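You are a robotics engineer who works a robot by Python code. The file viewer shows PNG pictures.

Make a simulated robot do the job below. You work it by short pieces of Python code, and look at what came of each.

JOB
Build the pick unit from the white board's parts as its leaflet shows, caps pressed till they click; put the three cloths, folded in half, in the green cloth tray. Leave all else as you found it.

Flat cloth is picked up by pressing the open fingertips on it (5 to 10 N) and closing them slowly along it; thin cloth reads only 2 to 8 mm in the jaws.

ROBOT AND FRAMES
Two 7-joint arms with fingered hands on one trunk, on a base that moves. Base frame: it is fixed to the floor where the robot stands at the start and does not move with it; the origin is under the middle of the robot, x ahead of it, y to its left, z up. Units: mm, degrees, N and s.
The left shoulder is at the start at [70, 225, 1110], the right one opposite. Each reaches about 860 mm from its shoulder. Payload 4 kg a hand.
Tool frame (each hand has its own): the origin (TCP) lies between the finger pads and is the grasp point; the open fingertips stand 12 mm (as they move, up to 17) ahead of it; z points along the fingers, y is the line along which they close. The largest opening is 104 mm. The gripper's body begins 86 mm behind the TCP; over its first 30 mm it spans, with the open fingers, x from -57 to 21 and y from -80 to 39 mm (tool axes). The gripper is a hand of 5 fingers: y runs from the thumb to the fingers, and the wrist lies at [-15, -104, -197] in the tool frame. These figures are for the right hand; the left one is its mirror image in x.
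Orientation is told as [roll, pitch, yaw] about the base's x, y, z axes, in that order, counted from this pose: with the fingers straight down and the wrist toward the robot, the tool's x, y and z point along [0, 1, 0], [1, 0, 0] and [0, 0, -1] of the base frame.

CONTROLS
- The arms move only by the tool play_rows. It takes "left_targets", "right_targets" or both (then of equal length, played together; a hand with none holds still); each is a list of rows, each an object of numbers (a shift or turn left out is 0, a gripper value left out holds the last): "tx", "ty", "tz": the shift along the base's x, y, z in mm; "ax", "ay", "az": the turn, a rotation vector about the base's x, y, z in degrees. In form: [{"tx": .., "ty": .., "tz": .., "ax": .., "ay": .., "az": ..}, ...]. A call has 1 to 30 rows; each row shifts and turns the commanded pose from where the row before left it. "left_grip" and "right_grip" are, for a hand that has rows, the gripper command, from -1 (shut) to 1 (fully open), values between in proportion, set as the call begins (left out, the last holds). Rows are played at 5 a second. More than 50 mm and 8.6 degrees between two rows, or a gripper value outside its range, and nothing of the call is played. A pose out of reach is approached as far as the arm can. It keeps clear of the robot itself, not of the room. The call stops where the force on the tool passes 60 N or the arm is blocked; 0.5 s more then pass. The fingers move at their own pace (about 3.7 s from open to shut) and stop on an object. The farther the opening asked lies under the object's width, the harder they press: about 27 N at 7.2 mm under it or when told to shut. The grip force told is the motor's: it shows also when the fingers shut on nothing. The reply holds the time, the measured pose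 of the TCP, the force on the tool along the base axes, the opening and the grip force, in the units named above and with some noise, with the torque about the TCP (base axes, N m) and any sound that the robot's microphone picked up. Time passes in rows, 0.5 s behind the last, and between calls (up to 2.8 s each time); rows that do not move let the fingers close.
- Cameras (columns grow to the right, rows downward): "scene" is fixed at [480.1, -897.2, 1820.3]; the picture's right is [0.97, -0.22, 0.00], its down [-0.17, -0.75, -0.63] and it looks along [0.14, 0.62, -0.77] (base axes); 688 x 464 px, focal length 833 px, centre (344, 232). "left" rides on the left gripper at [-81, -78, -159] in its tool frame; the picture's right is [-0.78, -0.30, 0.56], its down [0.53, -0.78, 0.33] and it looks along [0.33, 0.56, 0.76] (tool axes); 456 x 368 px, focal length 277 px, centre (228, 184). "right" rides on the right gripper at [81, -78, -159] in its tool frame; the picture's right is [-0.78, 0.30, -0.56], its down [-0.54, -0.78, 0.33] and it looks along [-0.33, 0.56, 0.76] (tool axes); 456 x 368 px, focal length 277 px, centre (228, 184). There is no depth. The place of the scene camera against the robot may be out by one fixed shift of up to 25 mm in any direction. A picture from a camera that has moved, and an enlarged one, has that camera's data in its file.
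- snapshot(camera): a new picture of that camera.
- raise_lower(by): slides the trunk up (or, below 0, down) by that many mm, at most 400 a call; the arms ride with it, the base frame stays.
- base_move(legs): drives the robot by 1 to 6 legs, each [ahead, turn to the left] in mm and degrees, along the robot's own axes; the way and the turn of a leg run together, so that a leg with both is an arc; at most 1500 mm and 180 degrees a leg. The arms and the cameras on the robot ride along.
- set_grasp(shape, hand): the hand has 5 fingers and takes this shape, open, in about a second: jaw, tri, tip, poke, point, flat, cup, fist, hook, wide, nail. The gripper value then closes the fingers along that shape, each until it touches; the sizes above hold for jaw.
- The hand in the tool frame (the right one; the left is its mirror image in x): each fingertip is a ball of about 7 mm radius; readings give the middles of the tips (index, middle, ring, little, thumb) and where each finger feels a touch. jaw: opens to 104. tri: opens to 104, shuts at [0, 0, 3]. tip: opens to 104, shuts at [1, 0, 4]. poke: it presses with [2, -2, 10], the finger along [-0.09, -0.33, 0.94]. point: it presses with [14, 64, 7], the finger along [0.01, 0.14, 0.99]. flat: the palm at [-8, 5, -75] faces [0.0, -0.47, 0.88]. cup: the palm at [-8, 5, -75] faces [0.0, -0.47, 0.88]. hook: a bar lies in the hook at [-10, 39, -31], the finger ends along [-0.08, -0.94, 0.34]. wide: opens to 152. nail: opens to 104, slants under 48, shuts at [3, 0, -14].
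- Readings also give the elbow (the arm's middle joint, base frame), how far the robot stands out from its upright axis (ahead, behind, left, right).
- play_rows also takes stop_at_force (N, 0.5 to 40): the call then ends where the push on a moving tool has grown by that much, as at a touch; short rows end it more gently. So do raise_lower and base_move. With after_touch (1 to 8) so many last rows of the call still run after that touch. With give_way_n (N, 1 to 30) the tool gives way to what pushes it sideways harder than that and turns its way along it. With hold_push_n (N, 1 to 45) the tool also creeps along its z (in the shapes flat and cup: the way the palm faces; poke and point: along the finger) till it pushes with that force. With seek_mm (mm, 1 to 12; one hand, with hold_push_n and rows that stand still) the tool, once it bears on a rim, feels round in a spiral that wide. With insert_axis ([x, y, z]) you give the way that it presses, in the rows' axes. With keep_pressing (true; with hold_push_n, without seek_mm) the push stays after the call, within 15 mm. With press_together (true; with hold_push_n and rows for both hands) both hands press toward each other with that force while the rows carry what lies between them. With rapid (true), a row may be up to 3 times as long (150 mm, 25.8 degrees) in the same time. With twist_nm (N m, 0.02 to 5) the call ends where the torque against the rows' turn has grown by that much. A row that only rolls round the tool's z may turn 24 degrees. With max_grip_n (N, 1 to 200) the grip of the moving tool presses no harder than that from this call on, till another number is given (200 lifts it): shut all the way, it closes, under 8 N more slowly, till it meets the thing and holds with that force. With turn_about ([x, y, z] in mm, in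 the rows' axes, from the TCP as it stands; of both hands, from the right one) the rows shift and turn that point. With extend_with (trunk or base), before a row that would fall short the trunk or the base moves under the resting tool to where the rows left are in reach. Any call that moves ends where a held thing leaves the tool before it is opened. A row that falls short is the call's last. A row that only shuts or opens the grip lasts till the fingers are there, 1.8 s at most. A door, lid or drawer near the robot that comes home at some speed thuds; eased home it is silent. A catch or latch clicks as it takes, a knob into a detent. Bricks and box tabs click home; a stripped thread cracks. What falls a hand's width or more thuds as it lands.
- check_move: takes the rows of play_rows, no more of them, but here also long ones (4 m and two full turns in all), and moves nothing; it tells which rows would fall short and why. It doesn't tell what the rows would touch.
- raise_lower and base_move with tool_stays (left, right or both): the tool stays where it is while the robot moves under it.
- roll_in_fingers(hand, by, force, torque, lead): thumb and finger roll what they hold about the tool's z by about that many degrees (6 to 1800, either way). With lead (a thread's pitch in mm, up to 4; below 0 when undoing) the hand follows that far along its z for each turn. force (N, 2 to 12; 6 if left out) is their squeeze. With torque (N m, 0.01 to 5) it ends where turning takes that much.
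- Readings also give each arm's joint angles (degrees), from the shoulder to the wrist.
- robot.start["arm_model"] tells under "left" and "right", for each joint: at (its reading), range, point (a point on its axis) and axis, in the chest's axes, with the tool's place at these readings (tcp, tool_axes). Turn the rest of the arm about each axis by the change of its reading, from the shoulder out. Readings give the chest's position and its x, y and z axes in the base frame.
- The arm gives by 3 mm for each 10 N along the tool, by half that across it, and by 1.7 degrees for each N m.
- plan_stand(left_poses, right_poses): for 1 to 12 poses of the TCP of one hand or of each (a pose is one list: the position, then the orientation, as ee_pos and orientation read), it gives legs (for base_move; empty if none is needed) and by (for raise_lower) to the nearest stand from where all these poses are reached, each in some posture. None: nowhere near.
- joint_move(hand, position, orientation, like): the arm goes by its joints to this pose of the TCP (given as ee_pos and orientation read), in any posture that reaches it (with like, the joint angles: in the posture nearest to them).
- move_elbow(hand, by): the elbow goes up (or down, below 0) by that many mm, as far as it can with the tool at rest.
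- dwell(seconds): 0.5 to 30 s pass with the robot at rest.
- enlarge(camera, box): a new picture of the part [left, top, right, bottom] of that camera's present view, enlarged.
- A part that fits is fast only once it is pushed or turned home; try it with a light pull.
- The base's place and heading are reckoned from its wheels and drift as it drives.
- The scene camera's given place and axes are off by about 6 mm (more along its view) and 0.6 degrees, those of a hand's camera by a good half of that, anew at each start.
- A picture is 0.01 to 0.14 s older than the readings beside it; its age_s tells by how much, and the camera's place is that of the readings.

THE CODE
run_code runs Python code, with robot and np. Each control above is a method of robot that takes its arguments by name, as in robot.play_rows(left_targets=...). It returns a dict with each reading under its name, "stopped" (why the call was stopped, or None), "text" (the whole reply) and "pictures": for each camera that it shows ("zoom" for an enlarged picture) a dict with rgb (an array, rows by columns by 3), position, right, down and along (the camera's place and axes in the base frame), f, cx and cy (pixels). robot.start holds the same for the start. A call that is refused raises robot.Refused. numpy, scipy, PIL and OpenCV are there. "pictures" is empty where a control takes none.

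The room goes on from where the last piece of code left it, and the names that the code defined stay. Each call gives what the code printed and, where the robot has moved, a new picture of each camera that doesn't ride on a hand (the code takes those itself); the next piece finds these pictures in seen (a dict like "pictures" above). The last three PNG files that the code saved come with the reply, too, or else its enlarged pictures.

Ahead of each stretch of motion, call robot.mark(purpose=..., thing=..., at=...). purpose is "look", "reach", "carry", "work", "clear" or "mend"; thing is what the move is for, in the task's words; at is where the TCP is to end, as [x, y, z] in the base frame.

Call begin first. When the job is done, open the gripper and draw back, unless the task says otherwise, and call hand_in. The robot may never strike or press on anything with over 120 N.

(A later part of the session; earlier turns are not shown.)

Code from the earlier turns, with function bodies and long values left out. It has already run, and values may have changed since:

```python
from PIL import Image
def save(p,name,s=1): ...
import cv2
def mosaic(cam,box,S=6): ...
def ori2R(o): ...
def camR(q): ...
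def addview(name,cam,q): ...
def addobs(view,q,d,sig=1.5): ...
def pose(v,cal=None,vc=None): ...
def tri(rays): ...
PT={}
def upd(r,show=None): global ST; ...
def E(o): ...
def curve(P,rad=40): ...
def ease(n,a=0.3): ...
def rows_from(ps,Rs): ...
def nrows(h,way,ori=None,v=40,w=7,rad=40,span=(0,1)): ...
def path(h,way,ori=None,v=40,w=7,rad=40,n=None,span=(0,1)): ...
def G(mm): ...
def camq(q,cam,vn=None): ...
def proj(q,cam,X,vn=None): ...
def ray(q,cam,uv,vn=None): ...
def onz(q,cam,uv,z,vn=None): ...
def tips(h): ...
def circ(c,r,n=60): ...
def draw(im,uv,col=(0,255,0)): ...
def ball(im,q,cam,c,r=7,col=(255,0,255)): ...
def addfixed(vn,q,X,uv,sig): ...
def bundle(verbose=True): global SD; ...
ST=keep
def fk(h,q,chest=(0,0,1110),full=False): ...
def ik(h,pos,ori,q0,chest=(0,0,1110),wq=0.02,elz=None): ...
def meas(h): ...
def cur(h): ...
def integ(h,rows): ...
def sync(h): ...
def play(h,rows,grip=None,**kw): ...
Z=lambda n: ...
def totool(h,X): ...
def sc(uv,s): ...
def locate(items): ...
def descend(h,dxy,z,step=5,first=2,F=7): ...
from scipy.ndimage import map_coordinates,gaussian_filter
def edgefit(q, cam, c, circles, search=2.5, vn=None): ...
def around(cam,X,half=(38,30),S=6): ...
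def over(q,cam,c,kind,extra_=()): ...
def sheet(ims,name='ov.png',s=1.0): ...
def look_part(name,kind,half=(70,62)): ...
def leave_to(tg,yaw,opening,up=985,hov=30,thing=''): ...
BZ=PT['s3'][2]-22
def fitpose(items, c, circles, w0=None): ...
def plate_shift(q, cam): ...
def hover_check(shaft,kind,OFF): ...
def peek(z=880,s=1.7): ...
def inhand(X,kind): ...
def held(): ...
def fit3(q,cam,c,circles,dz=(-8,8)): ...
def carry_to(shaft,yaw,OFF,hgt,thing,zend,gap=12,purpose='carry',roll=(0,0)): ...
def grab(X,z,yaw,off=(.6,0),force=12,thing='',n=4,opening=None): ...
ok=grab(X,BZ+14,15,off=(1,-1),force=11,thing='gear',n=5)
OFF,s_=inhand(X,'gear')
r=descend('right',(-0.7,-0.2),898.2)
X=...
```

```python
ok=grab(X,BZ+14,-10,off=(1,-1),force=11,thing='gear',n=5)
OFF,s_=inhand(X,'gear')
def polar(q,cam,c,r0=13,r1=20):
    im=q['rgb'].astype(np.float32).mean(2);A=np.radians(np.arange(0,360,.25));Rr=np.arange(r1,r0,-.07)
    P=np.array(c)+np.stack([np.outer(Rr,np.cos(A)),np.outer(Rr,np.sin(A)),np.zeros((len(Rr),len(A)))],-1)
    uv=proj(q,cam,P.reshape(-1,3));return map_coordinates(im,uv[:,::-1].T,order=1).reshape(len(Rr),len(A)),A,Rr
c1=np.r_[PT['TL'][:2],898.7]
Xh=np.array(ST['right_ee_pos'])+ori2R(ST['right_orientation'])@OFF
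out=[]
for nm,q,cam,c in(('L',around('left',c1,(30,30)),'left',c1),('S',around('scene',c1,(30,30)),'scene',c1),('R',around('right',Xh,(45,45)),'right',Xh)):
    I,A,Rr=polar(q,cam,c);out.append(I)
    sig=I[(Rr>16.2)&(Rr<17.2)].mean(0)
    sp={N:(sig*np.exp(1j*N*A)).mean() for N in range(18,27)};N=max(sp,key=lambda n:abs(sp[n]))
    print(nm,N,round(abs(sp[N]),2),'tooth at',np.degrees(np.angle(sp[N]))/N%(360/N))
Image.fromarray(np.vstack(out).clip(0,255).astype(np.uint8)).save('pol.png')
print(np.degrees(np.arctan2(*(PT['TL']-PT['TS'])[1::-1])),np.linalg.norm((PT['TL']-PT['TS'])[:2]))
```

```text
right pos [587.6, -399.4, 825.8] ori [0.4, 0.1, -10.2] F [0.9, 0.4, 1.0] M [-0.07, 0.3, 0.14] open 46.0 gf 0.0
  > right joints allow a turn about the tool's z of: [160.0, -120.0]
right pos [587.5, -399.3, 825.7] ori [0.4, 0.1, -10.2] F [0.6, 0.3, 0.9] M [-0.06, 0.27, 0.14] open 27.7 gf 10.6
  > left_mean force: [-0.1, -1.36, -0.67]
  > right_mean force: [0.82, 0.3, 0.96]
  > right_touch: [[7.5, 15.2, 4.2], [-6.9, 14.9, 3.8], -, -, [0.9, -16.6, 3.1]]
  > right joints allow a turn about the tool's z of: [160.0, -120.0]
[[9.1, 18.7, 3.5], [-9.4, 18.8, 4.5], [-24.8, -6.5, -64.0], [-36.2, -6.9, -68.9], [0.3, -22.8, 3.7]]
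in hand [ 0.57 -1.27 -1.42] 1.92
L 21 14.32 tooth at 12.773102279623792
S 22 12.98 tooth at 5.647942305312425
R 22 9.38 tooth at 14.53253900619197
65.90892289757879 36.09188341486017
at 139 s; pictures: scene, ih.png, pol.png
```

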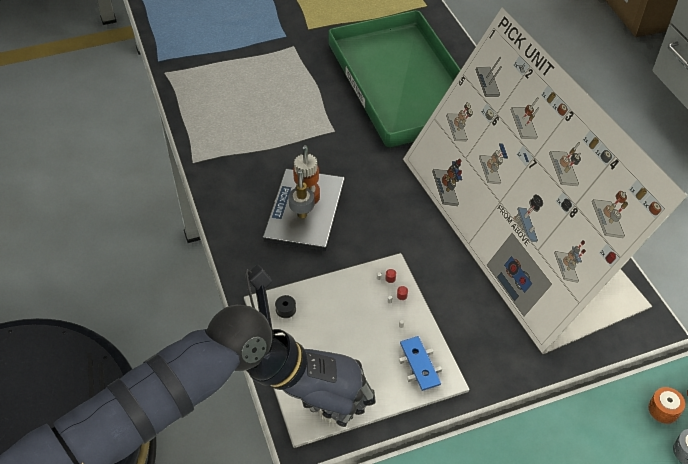

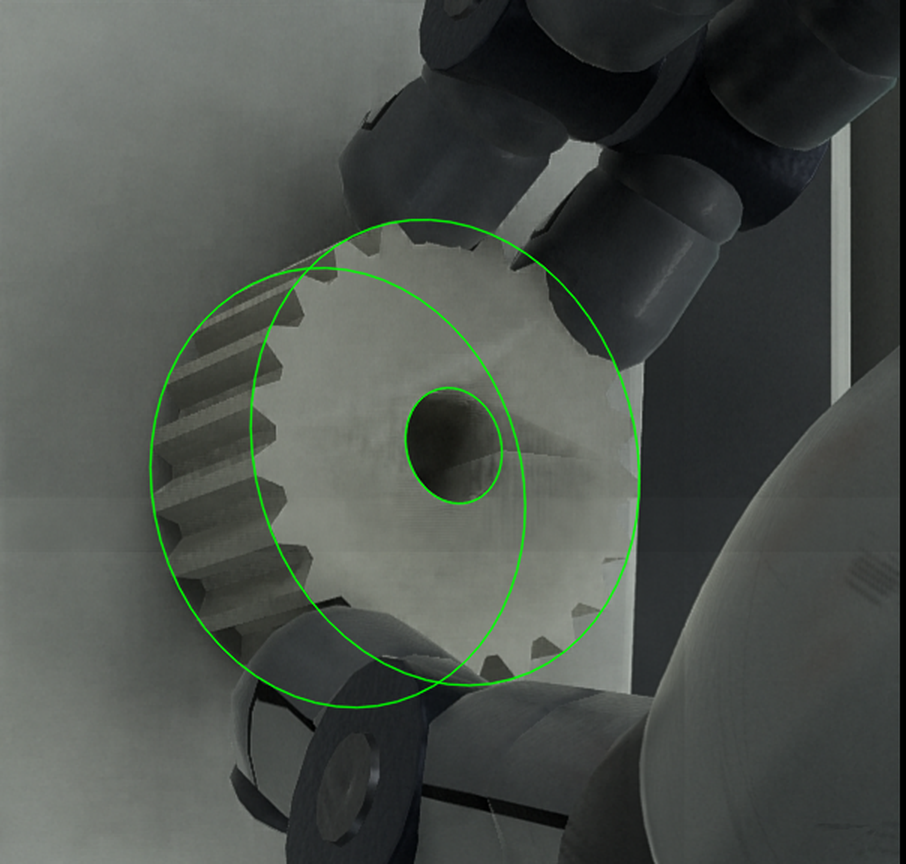

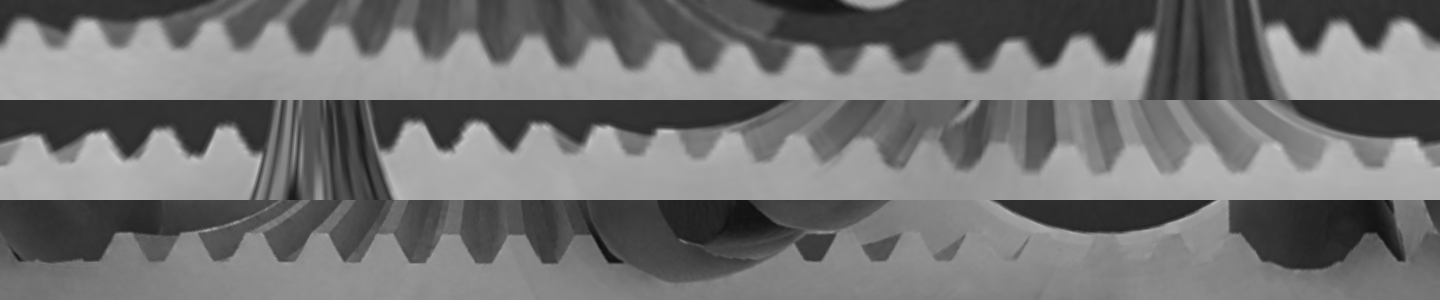

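```python
DS=np.array([-.3,-.3,0])
carry_to('TS',-21.3,OFF,16,'gear',898)
e=hover_check('TS','gear',OFF)
```

```text
right pos [617.1, -56.4, 942.2] ori [-0.2, -0.2, -21.2] F [0.5, 0.8, 1.5] M [-0.12, 0.33, 0.0] open 27.7 gf 11.2
  > right_touch: [[7.0, 15.3, 3.3], [-7.3, 15.3, 4.5], -, -, [1.0, -16.5, 3.3]]
  > right joints allow a turn about the tool's z of: [90.0, -150.0]
scene [ 3.29  2.69 27.71] 1.28
left [ 0.84 -0.27 27.71] 1.44
right [ 0.02 -0.44 27.71] 2.04
hole - tip [ 1.03  0.63 28.93] resid [2.06, 0.8, 1.35]
at 142 s; pictures: scene, ov.png
```

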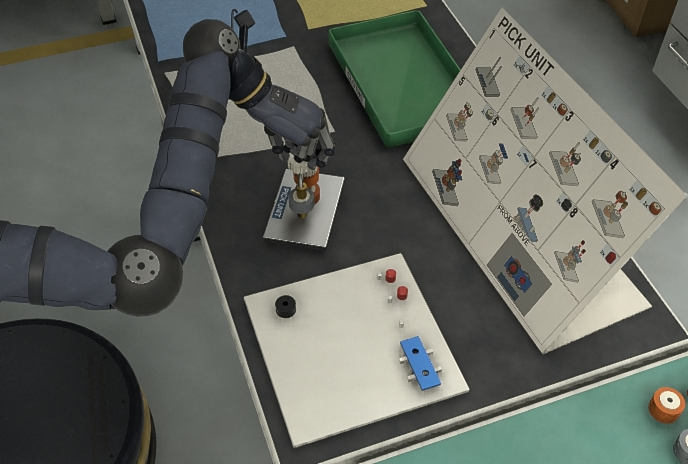

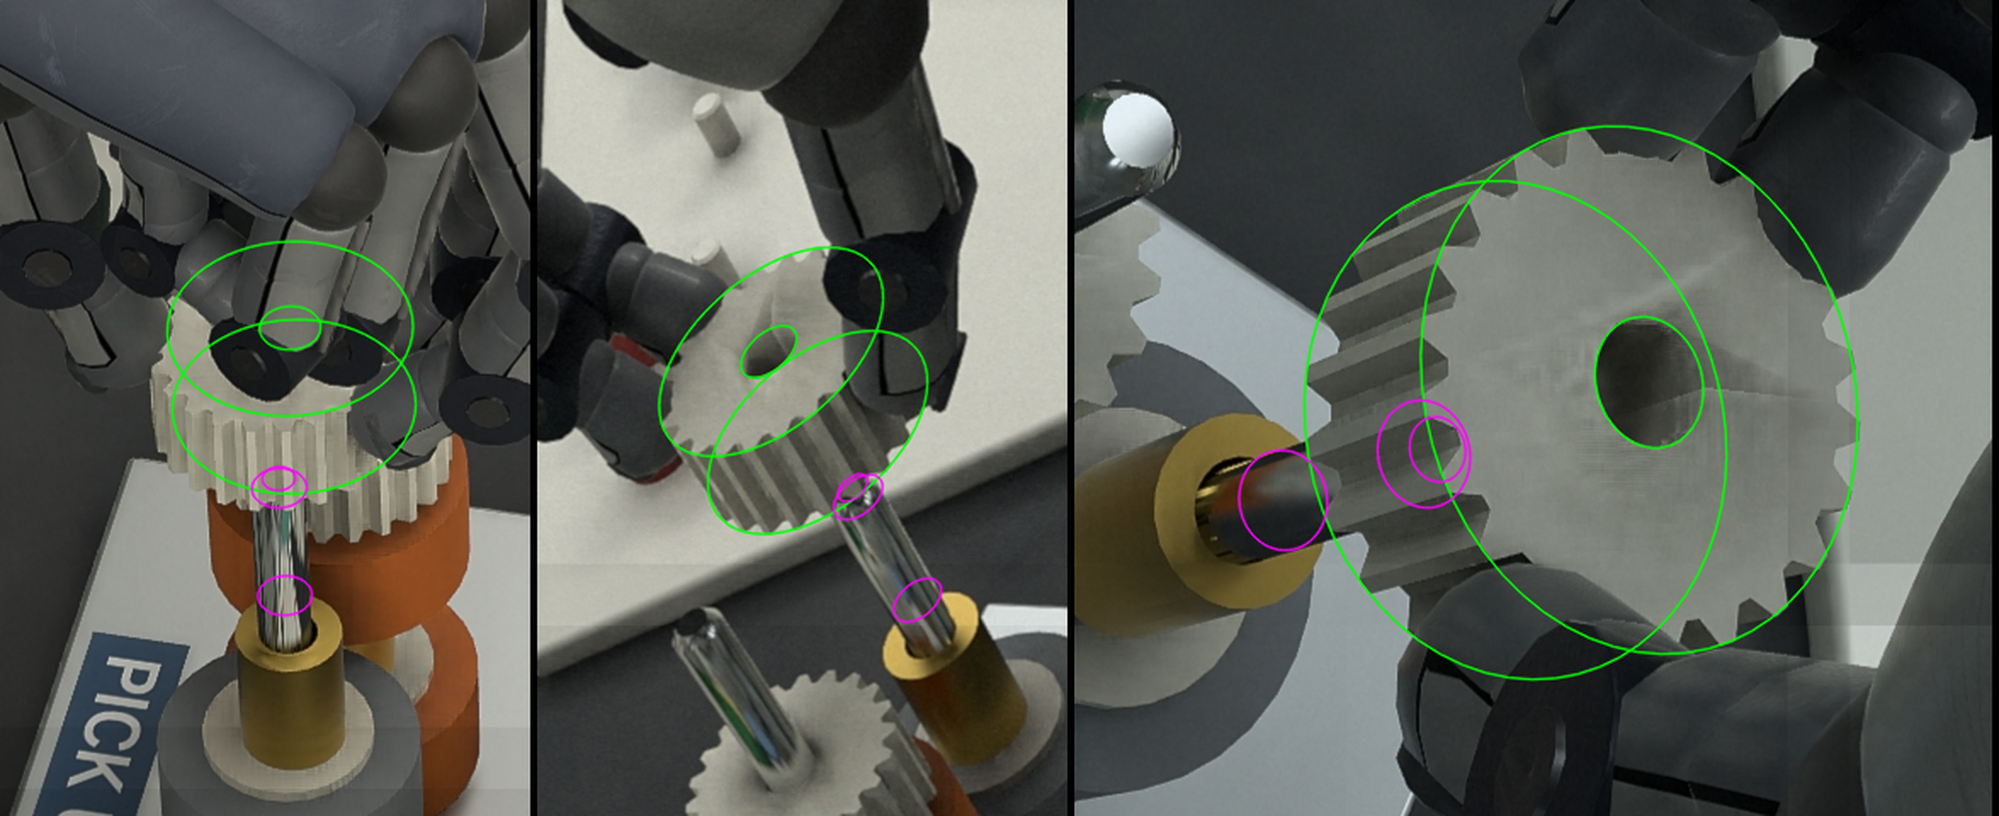

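```python
r=descend('right',(-0.4,0.2),898.2)
if not r['stopped'] and held():
    robot.mark(purpose='clear',thing='gear',at=[617,-56,960])
    play('right',Z(2),G(42))
peek()
def ortho(q,cam,c,z,half,res=.12,ang=0):
    n=(int(2*half[1]/res),int(2*half[0]/res));v,u=np.mgrid[:n[0],:n[1]]
    a=(u-n[1]/2)*res;b=-(v-n[0]/2)*res;t=np.radians(ang)
    P=np.stack([c[0]+a*np.cos(t)-b*np.sin(t),c[1]+a*np.sin(t)+b*np.cos(t),0*a+z],-1)
    uv=proj(q,cam,P.reshape(-1,3)).reshape(*n,2).astype(np.float32)
    return cv2.remap(q['rgb'],uv[...,0],uv[...,1],cv2.INTER_LINEAR)
BC=(PT['h1']+PT['h2'])/2;d=PT['h1']-PT['h2'];BA=np.degrees(np.arctan2(d[1],d[0]));print(BC,BA,np.linalg.norm(d),[PT[k] for k in('k1','k2','k3','k4')])
qs=around('scene',BC,(45,38))
ims=[]
for z in(BZ+12,BZ+8):
    im=ortho(qs,'scene',BC,z,(36,48),.1,BA-90)
    for k in range(-40,41,10):
        cv2.line(im,(0,480+k*10),(720,480+k*10),(255,0,0) if k==0 else (0,255,0),1)
        cv2.line(im,(360+k*10,0),(360+k*10,960),(255,0,0) if k==0 else (0,255,0),1)
    ims.append(im)
sheet(ims)
```

```text
right pos [616.6, -56.1, 898.5] ori [-0.2, -0.3, -21.2] F [2.0, 1.0, 1.2] M [0.05, 0.39, -0.1] open 27.7 gf 10.6
  > right_touch: [[7.7, 15.4, 4.0], [-6.9, 14.7, 4.3], -, -, [1.6, -17.4, 2.8]]
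  > right joints allow a turn about the tool's z of: [90.0, -150.0]
right pos [616.8, -56.0, 898.3] ori [-0.2, -0.3, -21.2] F [2.2, 1.2, 1.4] M [-0.04, 0.43, -0.15] open 41.8 gf 0.0
  > left_mean force: [0.06, -1.66, 0.1]
  > right_mean force: [2.29, 1.17, 1.33]
  > right joints allow a turn about the tool's z of: [90.0, -150.0]
[ 717.76 -360.52  824.56] 95.91728685897185 36.00418410558212 [array([ 700.  , -321.89,  823.59]), array([ 727.53, -319.61,  824.02]), array([ 735.61, -398.42,  823.76]), array([ 708.15, -400.93,  824.03])]
at 146 s; pictures: scene, pk.png, ov.png
```

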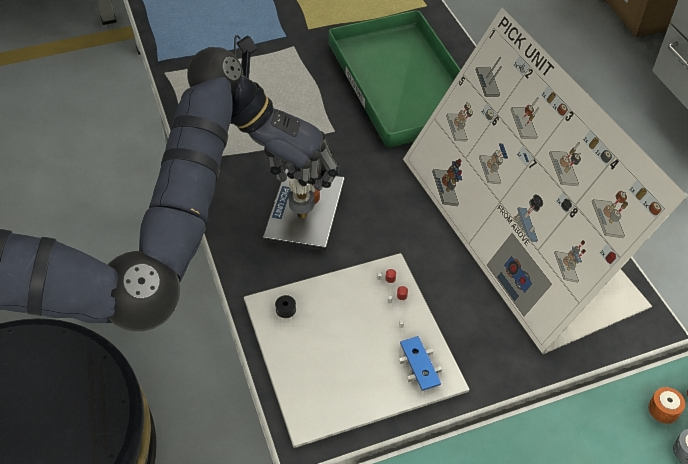

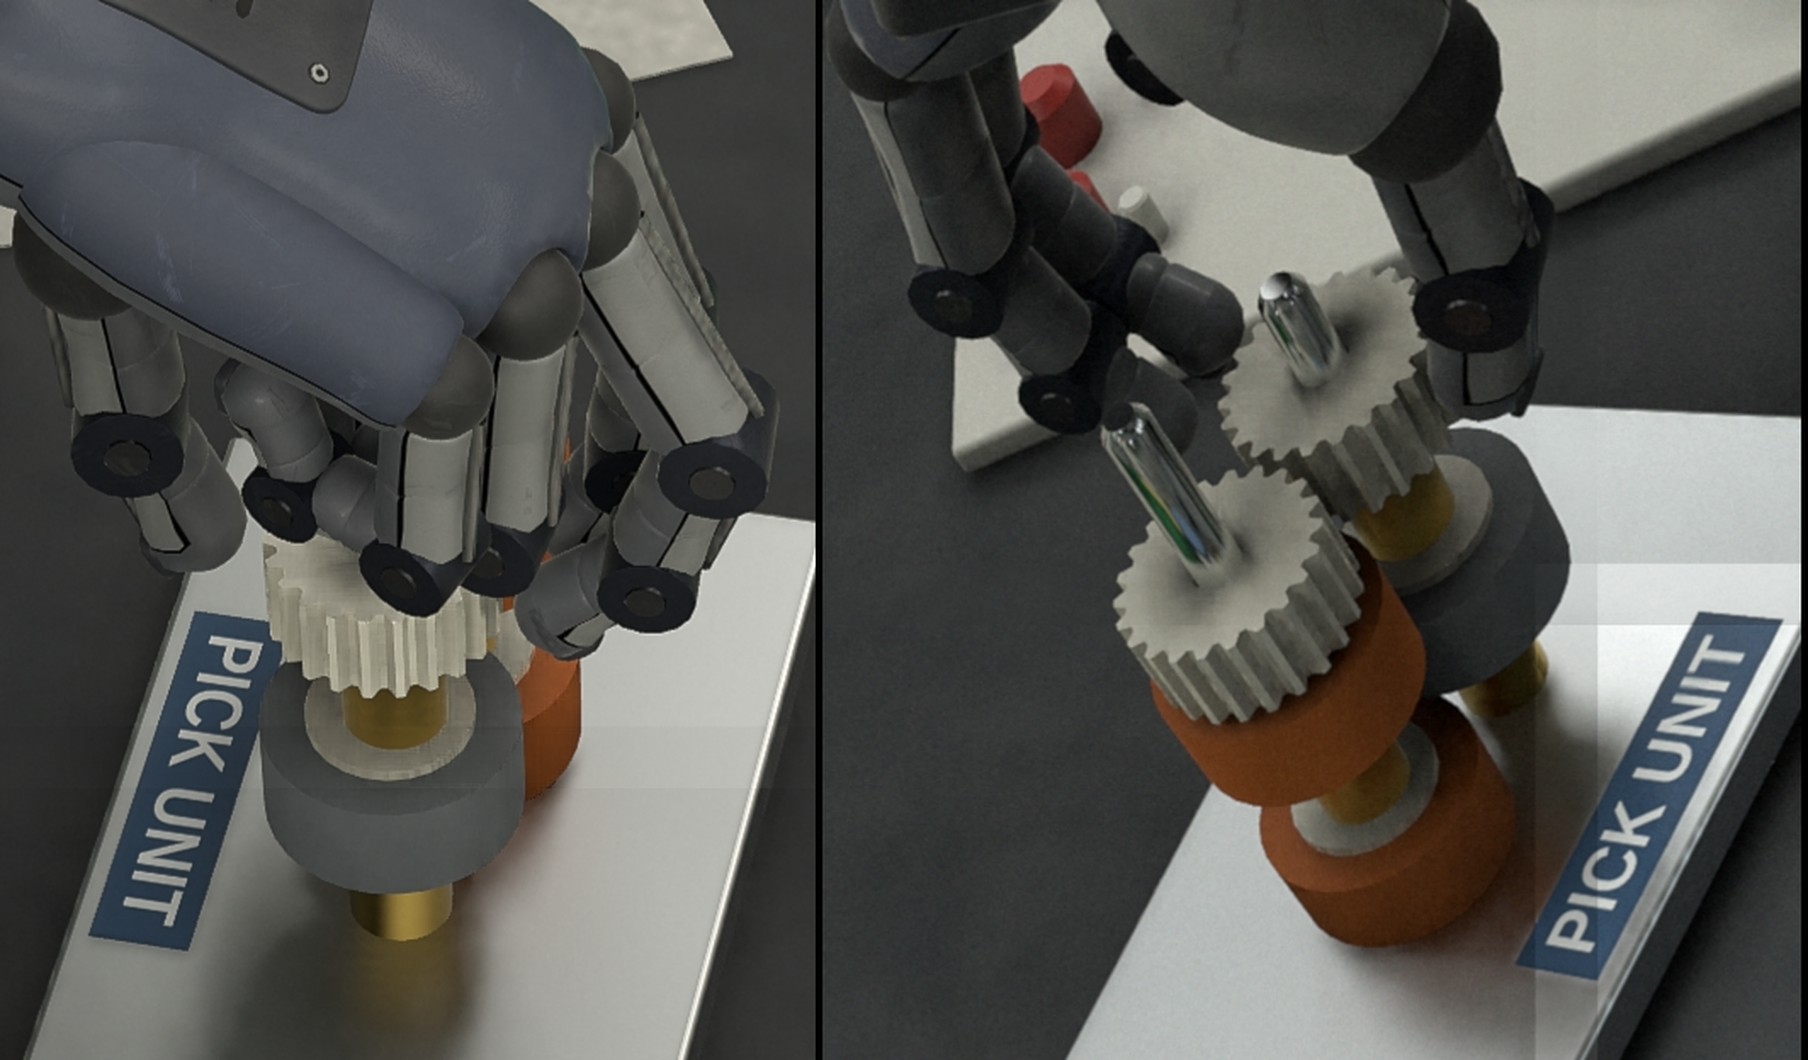

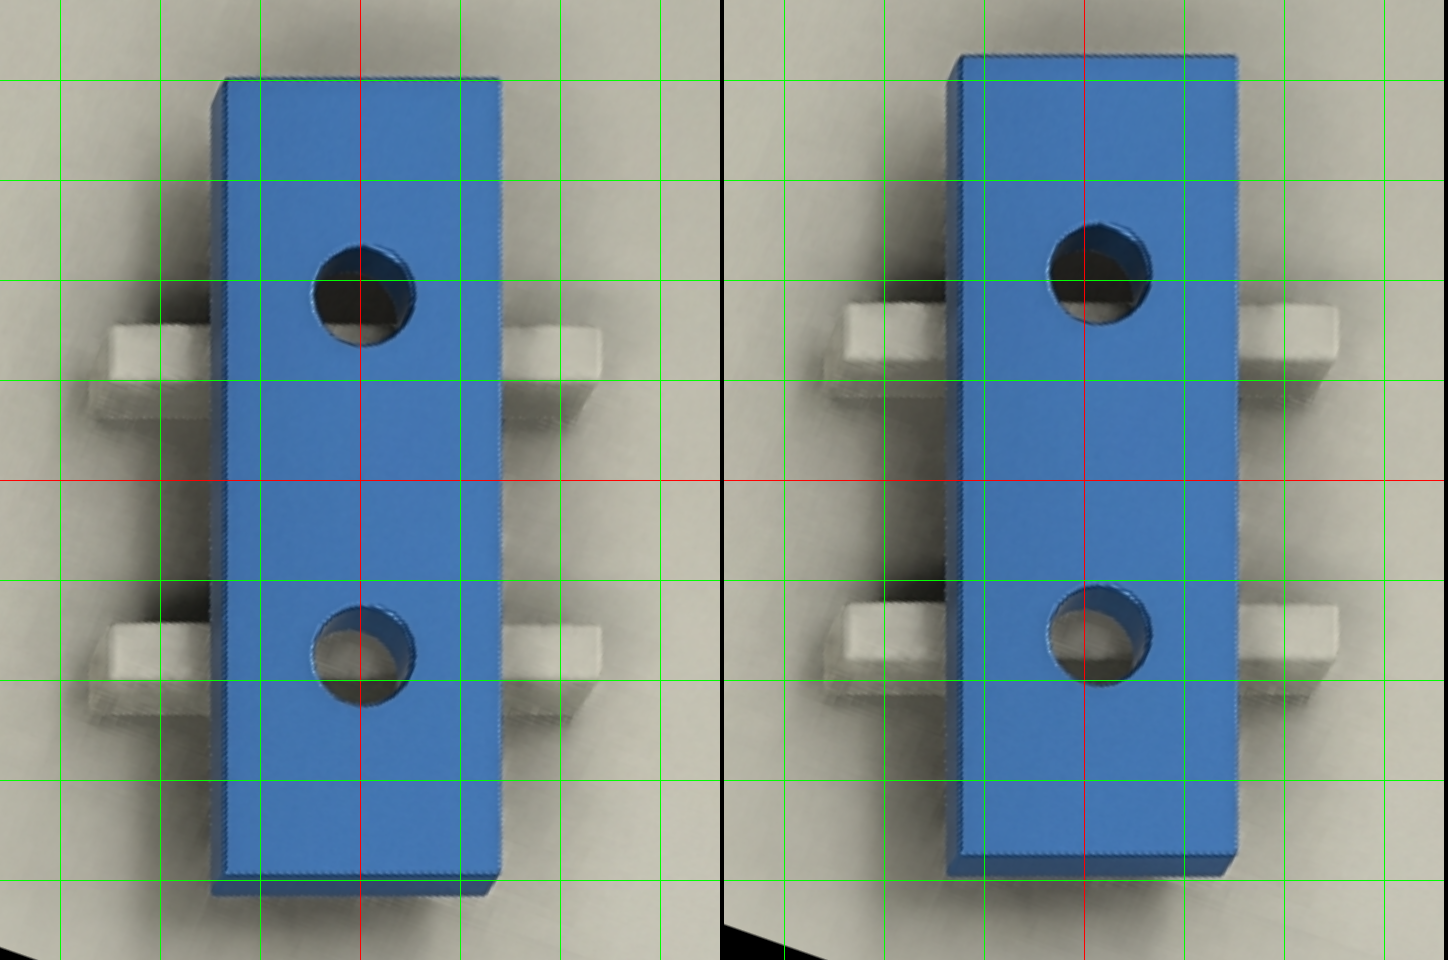

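```python
p,_=cur('right')
play('right',path('right',[p+[0,0,42],p+[6,-35,72]],None,v=30,rad=18))
r=upd(robot.set_grasp(shape='tip',hand='right'),['right']);print(ST['right_fingertips'])
yawB=BA-90
tg=np.array([BC[0],BC[1],826])-ori2R([0,0,yawB])@[.8,0,0]
robot.mark(purpose='reach',thing='blue bridge',at=tg.tolist())
rows=path('right',[tg+[-8,25,100],tg+[0,0,26]],[0,0,yawB],v=40,rad=45)
print(robot.check_move(right_targets=rows)['text'])
play('right',rows,G(42));print(ST['right_fingertips'])
q=around('right',BC,(75,70))
Hs=[edgefit(q,'right',PT[k],[(5.1,0)]) for k in('h1','h2')]
im=q['rgb'].copy()
for (Xk,s_),k in zip(Hs,('h1','h2')): print(Xk,PT[k],s_,totool('right',Xk));draw(im,proj(q,'right',circ(Xk,5.1)))
for t in tips('right'): ball(im,q,'right',t)
sheet([im],s=1.4)
```

```text
right pos [622.2, -90.8, 970.7] ori [-0.2, -0.3, -21.2] F [0.3, -0.2, 0.5] M [0.09, 0.29, -0.08] open 41.8 gf 0.0
  > right joints allow a turn about the tool's z of: [90.0, -150.0]
right pos [622.3, -90.6, 970.3] ori [-0.2, -0.3, -21.2] F [0.2, 0.1, 0.7] M [0.07, 0.29, -0.09] open 92.7 gf 0.1
[[1.1, 59.2, 1.9], [-9.1, -3.4, -44.3], [-25.9, -7.3, -56.1], [-35.4, -7.8, -61.1], [0.2, -58.7, 1.6]]
every row is in reach
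right fingertips at the last pose, as now bent (base frame): [[777.0, -354.0, 850.0], [716.0, -371.0, 898.0], [714.0, -387.0, 908.0], [714.0, -398.0, 914.0], [659.0, -368.0, 850.0]]
right pos [717.5, -362.1, 851.1] ori [0.0, 0.4, 5.7] F [1.0, 0.8, 1.6] M [-0.11, 0.35, 0.09] open 41.0 gf 0.0
  > right joints allow a turn about the tool's z of: [90.0, -40.0]
[[0.3, 28.8, 4.1], [-9.2, -3.5, -47.0], [-25.3, -6.7, -55.0], [-35.4, -7.8, -61.1], [-0.2, -29.3, 3.4]]
[ 716.13 -342.83  824.56] [ 715.91 -342.61  824.56] 1.8692935705184937 [19.31  0.74 26.53]
[ 719.82 -378.71  824.55] [ 719.62 -378.42  824.55] 1.9275449514389038 [-16.76   0.85  26.54]
at 151 s; pictures: scene, ov.png
```

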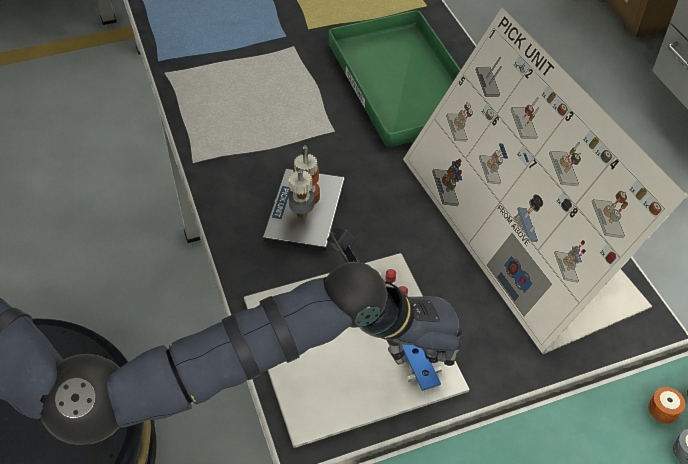

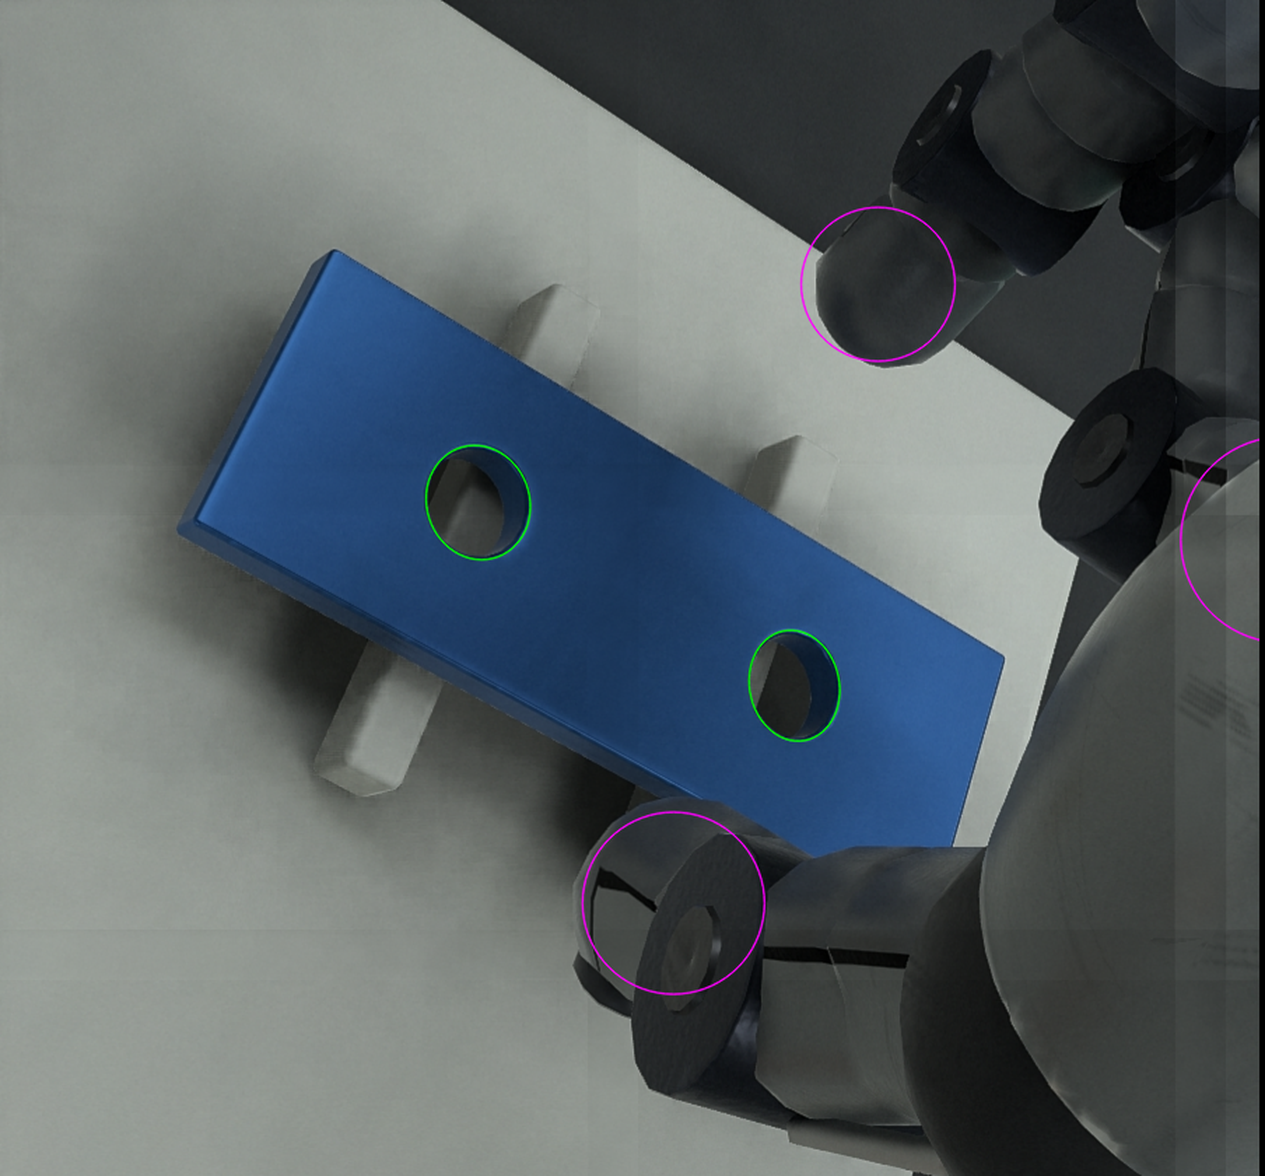

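```python
Xb=(Hs[0][0]+Hs[1][0])/2
ok=grab(Xb,825.2,yawB,off=(.6,0),force=12,thing='blue bridge',n=5)
def bridge_fit(q,cam,c1,c2,search=2.5):
    return [edgefit(q,cam,c,[(5.1,0)],search=search) for c in(c1,c2)]
def bridge_over(q,cam,a,b):
    im=q['rgb'].copy();u=(a-b)/np.linalg.norm(a-b);v=np.cross([0,0,1],u);c=(a+b)/2
    for x in(a,b): draw(im,proj(q,cam,circ(x,5.1)))
    for dz in(0,-5): draw(im,proj(q,cam,np.array([c+u*i*40+v*j*14+[0,0,dz] for i,j in((1,1),(1,-1),(-1,-1),(-1,1),(1,1))])))
    return im
q=around('right',BC,(75,70));Hs=bridge_fit(q,'right',Hs[0][0],Hs[1][0])
OB=[totool('right',x) for x,_ in Hs];print(OB,[s for _,s in Hs])
sheet([bridge_over(q,'right',Hs[0][0],Hs[1][0])],s=1.4)
```

```text
right pos [719.0, -360.7, 825.2] ori [0.0, 0.1, 6.0] F [1.8, 1.8, 1.3] M [-0.25, 0.4, -0.07] open 41.0 gf 0.0
  > right joints allow a turn about the tool's z of: [90.0, -40.0]
right pos [718.9, -360.5, 829.4] ori [0.0, -0.4, 6.0] F [-0.3, 1.1, 5.1] M [-0.13, -0.1, 0.08] open 21.7 gf 11.7
  > left_mean force: [-0.49, -2.11, 0.01]
  > right_mean force: [0.98, 1.43, 3.1]
  > right_touch: [[-3.4, 14.5, 9.9], -, -, -, [-4.7, -12.8, 9.0]]
  > right joints allow a turn about the tool's z of: [90.0, -40.0]
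[[0.8, 14.9, 2.8], [-8.6, -2.7, -58.4], [-25.0, -6.3, -64.3], [-37.0, -6.2, -69.5], [-0.4, -11.9, 0.5]]
[array([18.82, -0.  ,  4.84]), array([-17.34,  -0.2 ,   4.84])] [np.float64(1.7287557125091553), np.float64(1.4137625694274902)]
at 155 s; pictures: scene, ov.png
```

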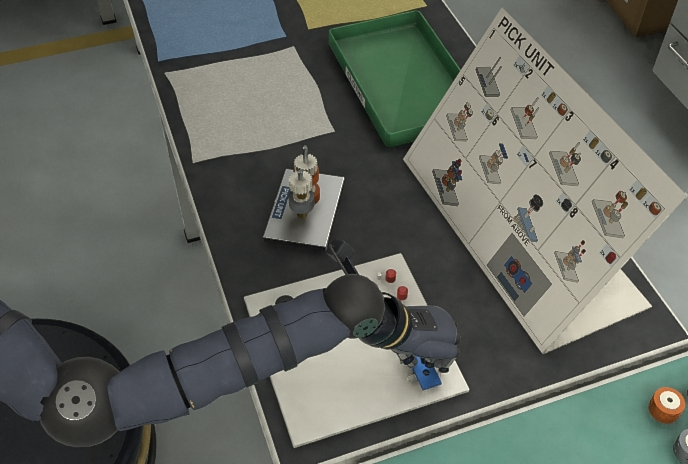

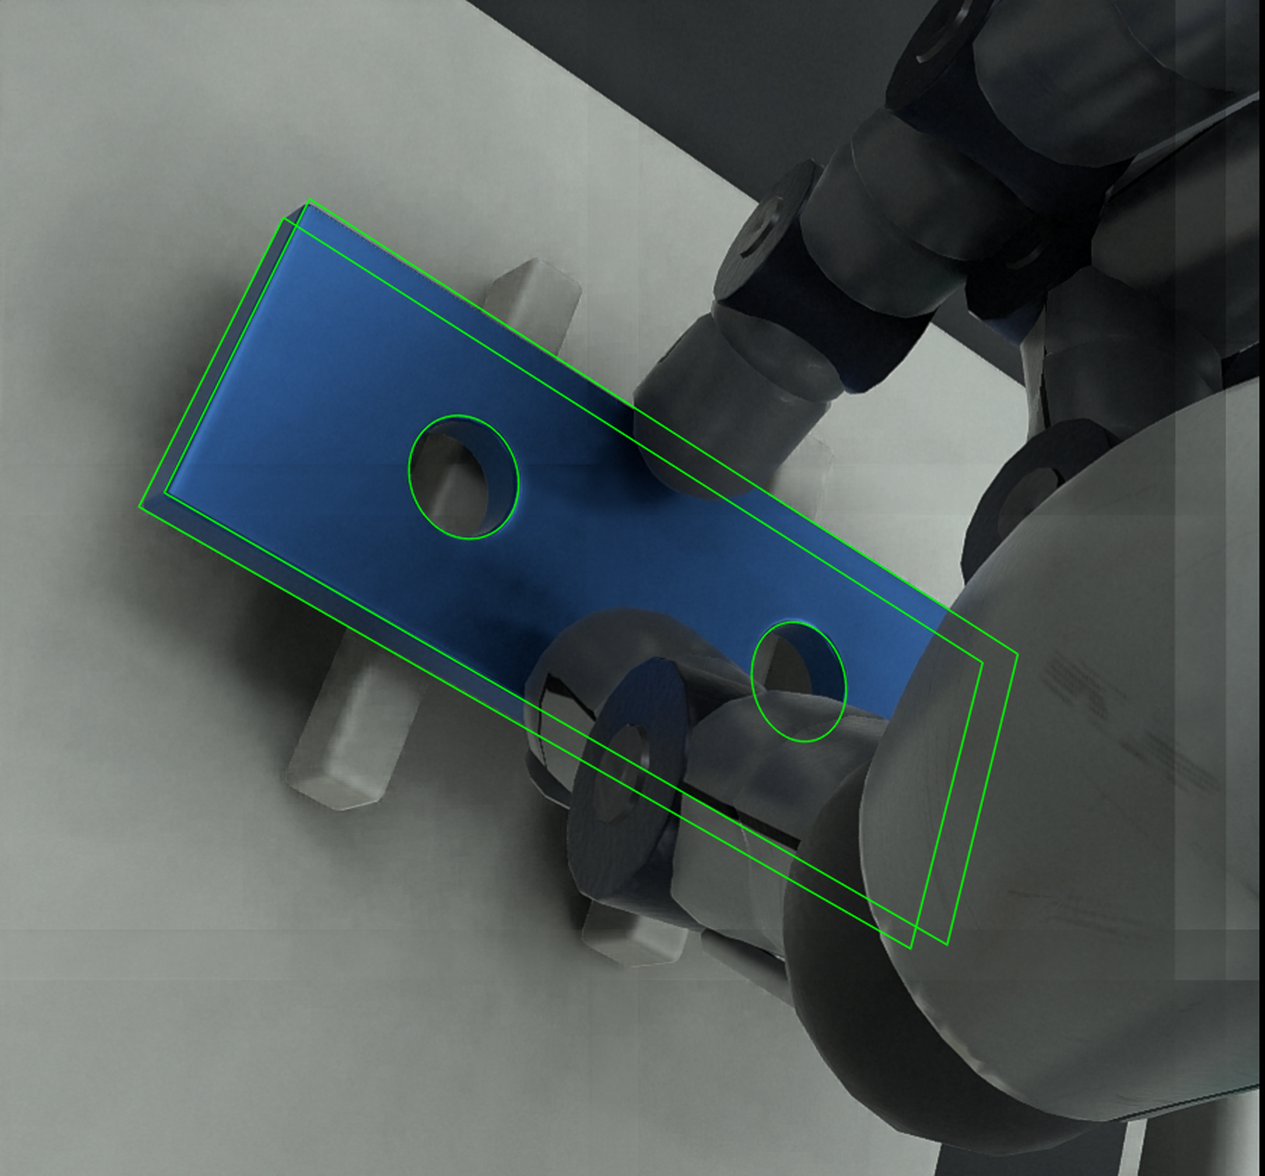

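```python
robot.mark(purpose='mend',thing='blue bridge',at=[719,-360.7,821.2])
play('right',Z(2),G(41))
p,_=cur('right')
r=play('right',[dict(tz=float((821.2-p[2])/2))]*2,stop_at_force=7)
if not r['stopped'] and not r.get('right_touch'):
    play('right',Z(4),-1,max_grip_n=9);print(ST['right_fingertips'])
q=around('right',BC,(75,70));Hs=bridge_fit(q,'right',Hs[0][0],Hs[1][0])
OB=[totool('right',x) for x,_ in Hs];print(OB,[s for _,s in Hs])
sheet([bridge_over(q,'right',Hs[0][0],Hs[1][0])],s=1.4)
```

```text
right pos [718.9, -360.6, 828.8] ori [0.0, -0.2, 6.0] F [-1.2, -0.4, 0.7] M [-0.08, -0.23, -0.09] open 42.6 gf 0.1
  > left_mean force: [-0.19, -1.89, 0.21]
  > right_mean force: [-1.09, -0.46, 0.92]
  > right joints allow a turn about the tool's z of: [90.0, -40.0]
right pos [718.5, -360.8, 819.9] ori [0.0, -0.4, 6.0] F [-0.8, -0.3, 2.0] M [0.07, -0.31, 0.1] open 42.9 gf 5.3
  > right_touch: [[3.4, 30.4, 11.8], -, -, -, [3.9, -31.8, 12.0]]
  > right joints allow a turn about the tool's z of: [90.0, -40.0]
[array([18.34,  0.41, -4.66]), array([-17.78,  -0.18,  -4.66])] [np.float64(1.572670340538025), np.float64(1.9337515830993652)]
at 158 s; pictures: scene, ov.png
```

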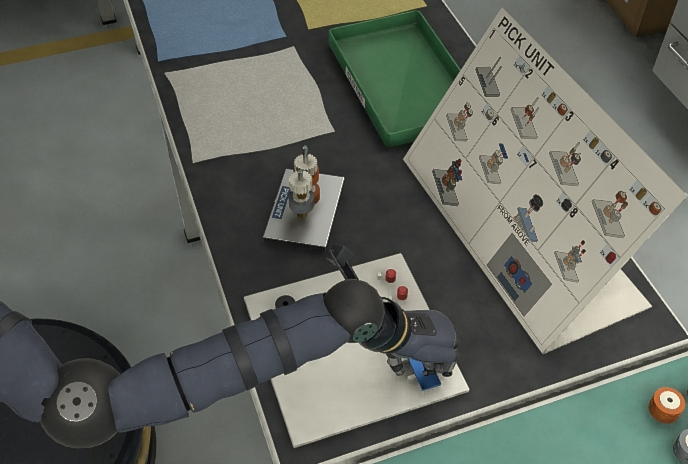

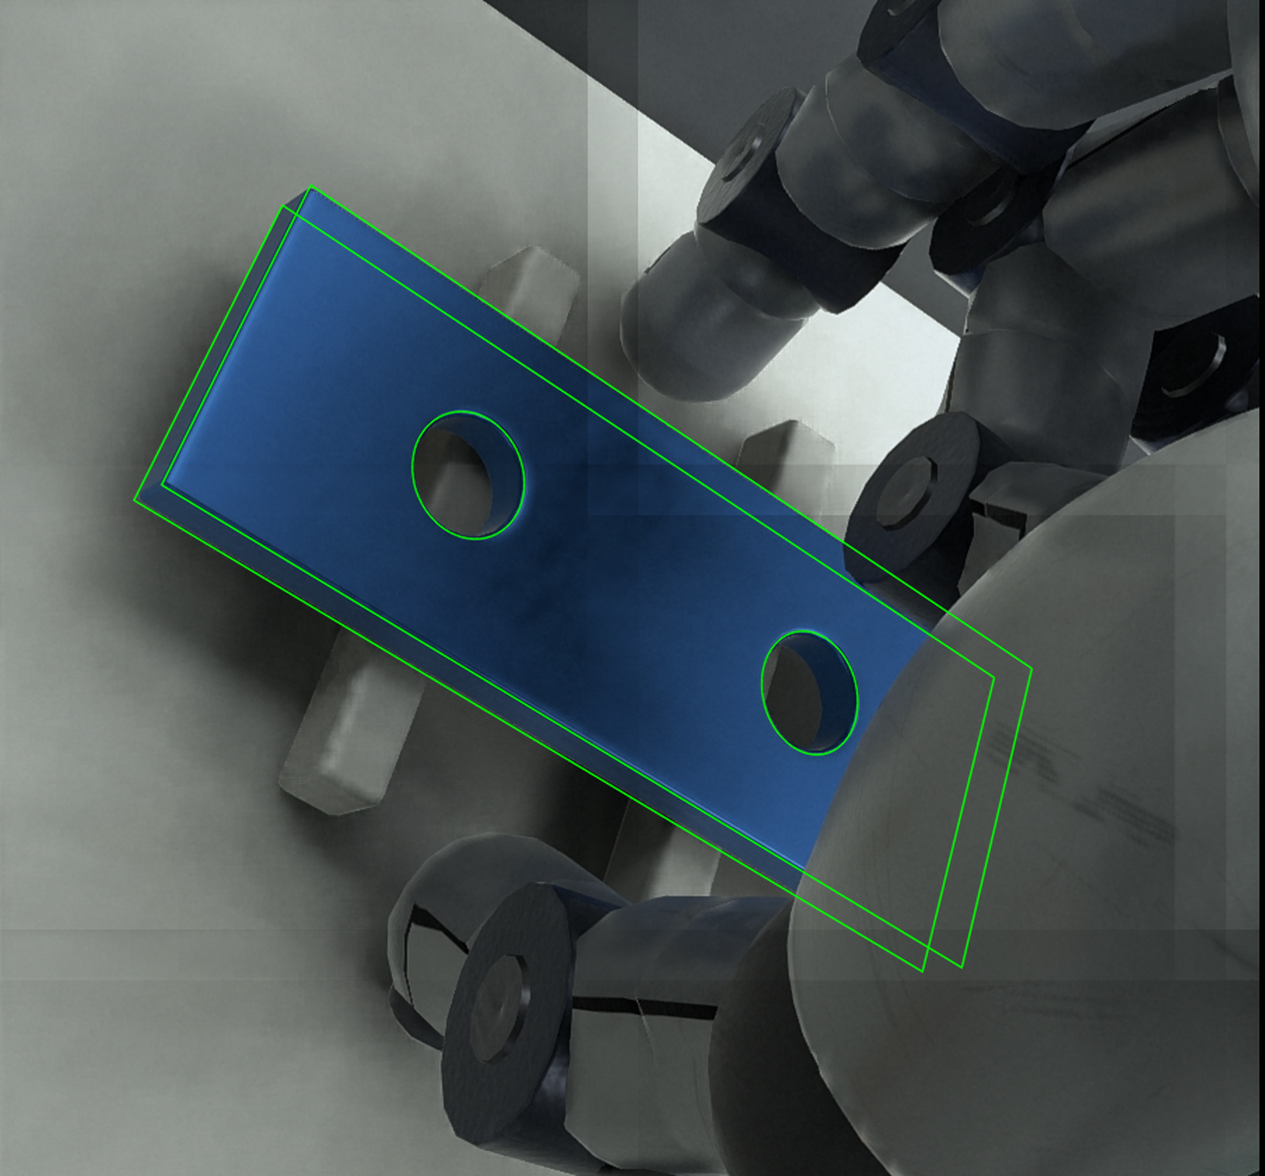

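```python
play('right',[dict(tz=1.8)]+Z(4),-1,max_grip_n=9);print(ST['right_fingertips'])
q=around('right',BC,(75,70));Hs=bridge_fit(q,'right',Hs[0][0],Hs[1][0])
OB=[totool('right',x) for x,_ in Hs];print(OB,[s for _,s in Hs])
sheet([bridge_over(q,'right',Hs[0][0],Hs[1][0])],s=1.4)
```

```text
right pos [718.7, -360.8, 820.3] ori [0.0, -0.2, 6.0] F [-0.9, -1.4, 0.1] M [0.2, 0.01, 0.14] open 27.4 gf 9.3
  > left_mean force: [-0.02, -1.4, 0.32]
  > right_mean force: [-0.75, -1.27, -0.1]
  > right_touch: [[0.1, 13.6, 3.5], -, -, -, [0.4, -13.9, 3.2]]
  > right joints allow a turn about the tool's z of: [90.0, -40.0]
[[-0.2, 19.9, 2.6], [-9.8, -4.2, -57.9], [-24.9, -6.0, -65.1], [-37.0, -6.2, -70.3], [0.3, -18.4, 2.8]]
[array([18.04, -0.74, -4.27]), array([-18.09,  -1.36,  -4.26])] [np.float64(1.6073800325393677), np.float64(1.761195421218872)]
at 159 s; pictures: scene, ov.png
```

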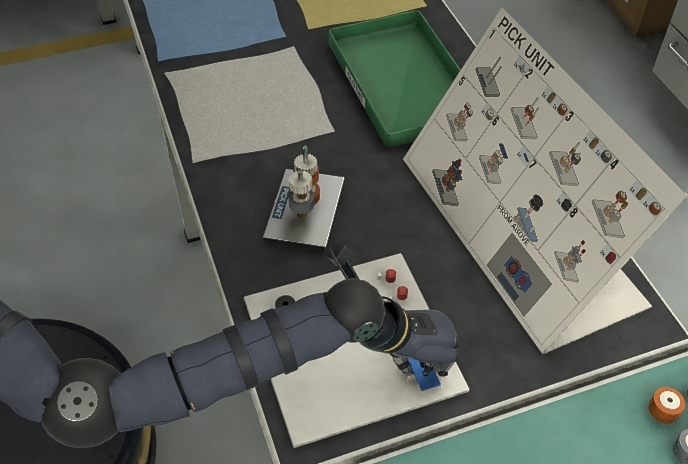

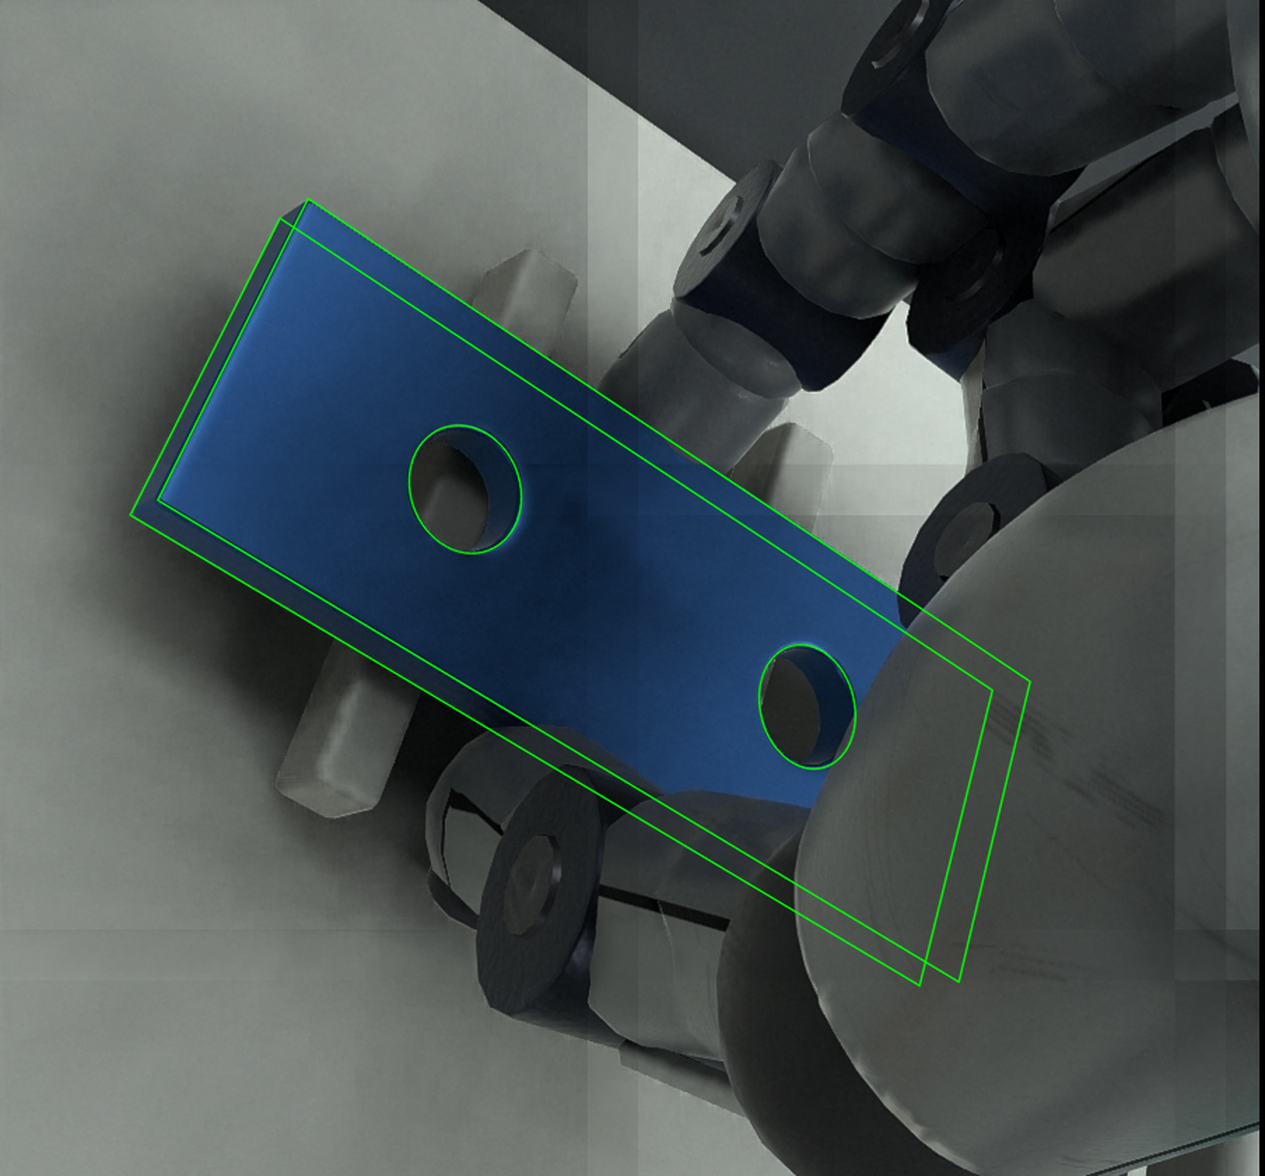

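```python
PT['MID']=np.r_[(PT['TL'][:2]+PT['TS'][:2])/2,PT['TL'][2]]
OFF=(OB[0]+OB[1])/2;DS=np.array([-.4,-.1,0])
carry_to('MID',-23.1,OFF,5,'blue bridge',899.5,gap=10)
def bridge_check():
    Rt=ori2R(ST['right_orientation']);P=[np.array(ST['right_ee_pos'])+Rt@o for o in OB];ims=[];rays=[[],[]]
    for cam,half in(('scene',(30,45)),('left',(40,45)),('right',(75,60))):
        q=around(cam,(P[0]+P[1])/2-[0,0,8],half);F_=bridge_fit(q,cam,P[0],P[1],3)
        print(cam,[(np.round(x-PT[k],2).tolist(),round(float(s),2)) for (x,s),k in zip(F_,('TL','TS'))])
        im=bridge_over(q,cam,F_[0][0],F_[1][0])
        for k in('TL','TS'): draw(im,proj(q,cam,circ(PT[k]-[0,0,2],4)),(255,0,255))
        ims.append(im)
    sheet(ims,s=1.15)
bridge_check()
```

```text
right pos [623.9, -38.8, 942.0] ori [0.0, -0.2, -22.9] F [-0.2, 1.0, 0.6] M [-0.2, 0.21, -0.02] open 26.2 gf 8.6
  > right_touch: [[1.3, 15.1, 4.1], -, -, -, [0.1, -13.3, 3.3]]
  > right joints allow a turn about the tool's z of: [80.0, -150.0]
scene [([-0.21, 0.15, 14.55], 1.19), ([1.34, -1.37, 30.34], 1.71)]
left [([-0.55, 1.6, 14.55], 1.61), ([1.24, 0.53, 30.34], 1.13)]
right [([-0.78, 0.34, 14.55], 1.64), ([0.93, -0.6, 30.34], 2.26)]
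at 162 s; pictures: scene
```

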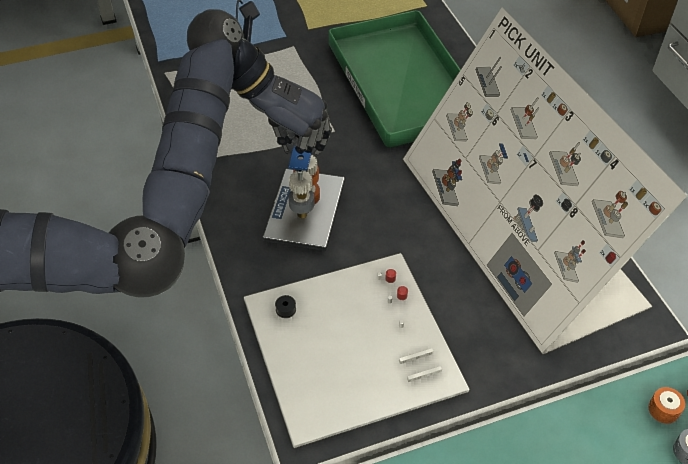

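```python
bridge_check()
Image.open('ov.png').save('bridge.png')
```

```text
scene [([-0.2, 0.17, 14.55], 1.18), ([1.36, -1.3, 30.34], 1.71)]
left [([-0.51, 1.59, 14.55], 1.61), ([1.21, 0.54, 30.34], 1.17)]
right [([-0.77, 0.33, 14.55], 1.65), ([0.94, -0.6, 30.34], 2.25)]
at 162 s; pictures: none, as the robot has not moved
```

```python
im=Image.open('ov.png');print(im.size);im.resize((1900,int(im.height*1900/im.width)),Image.LANCZOS).save('bridge2.png')
```

```text
(2014, 827)
at 162 s; pictures: bridge2.png
```

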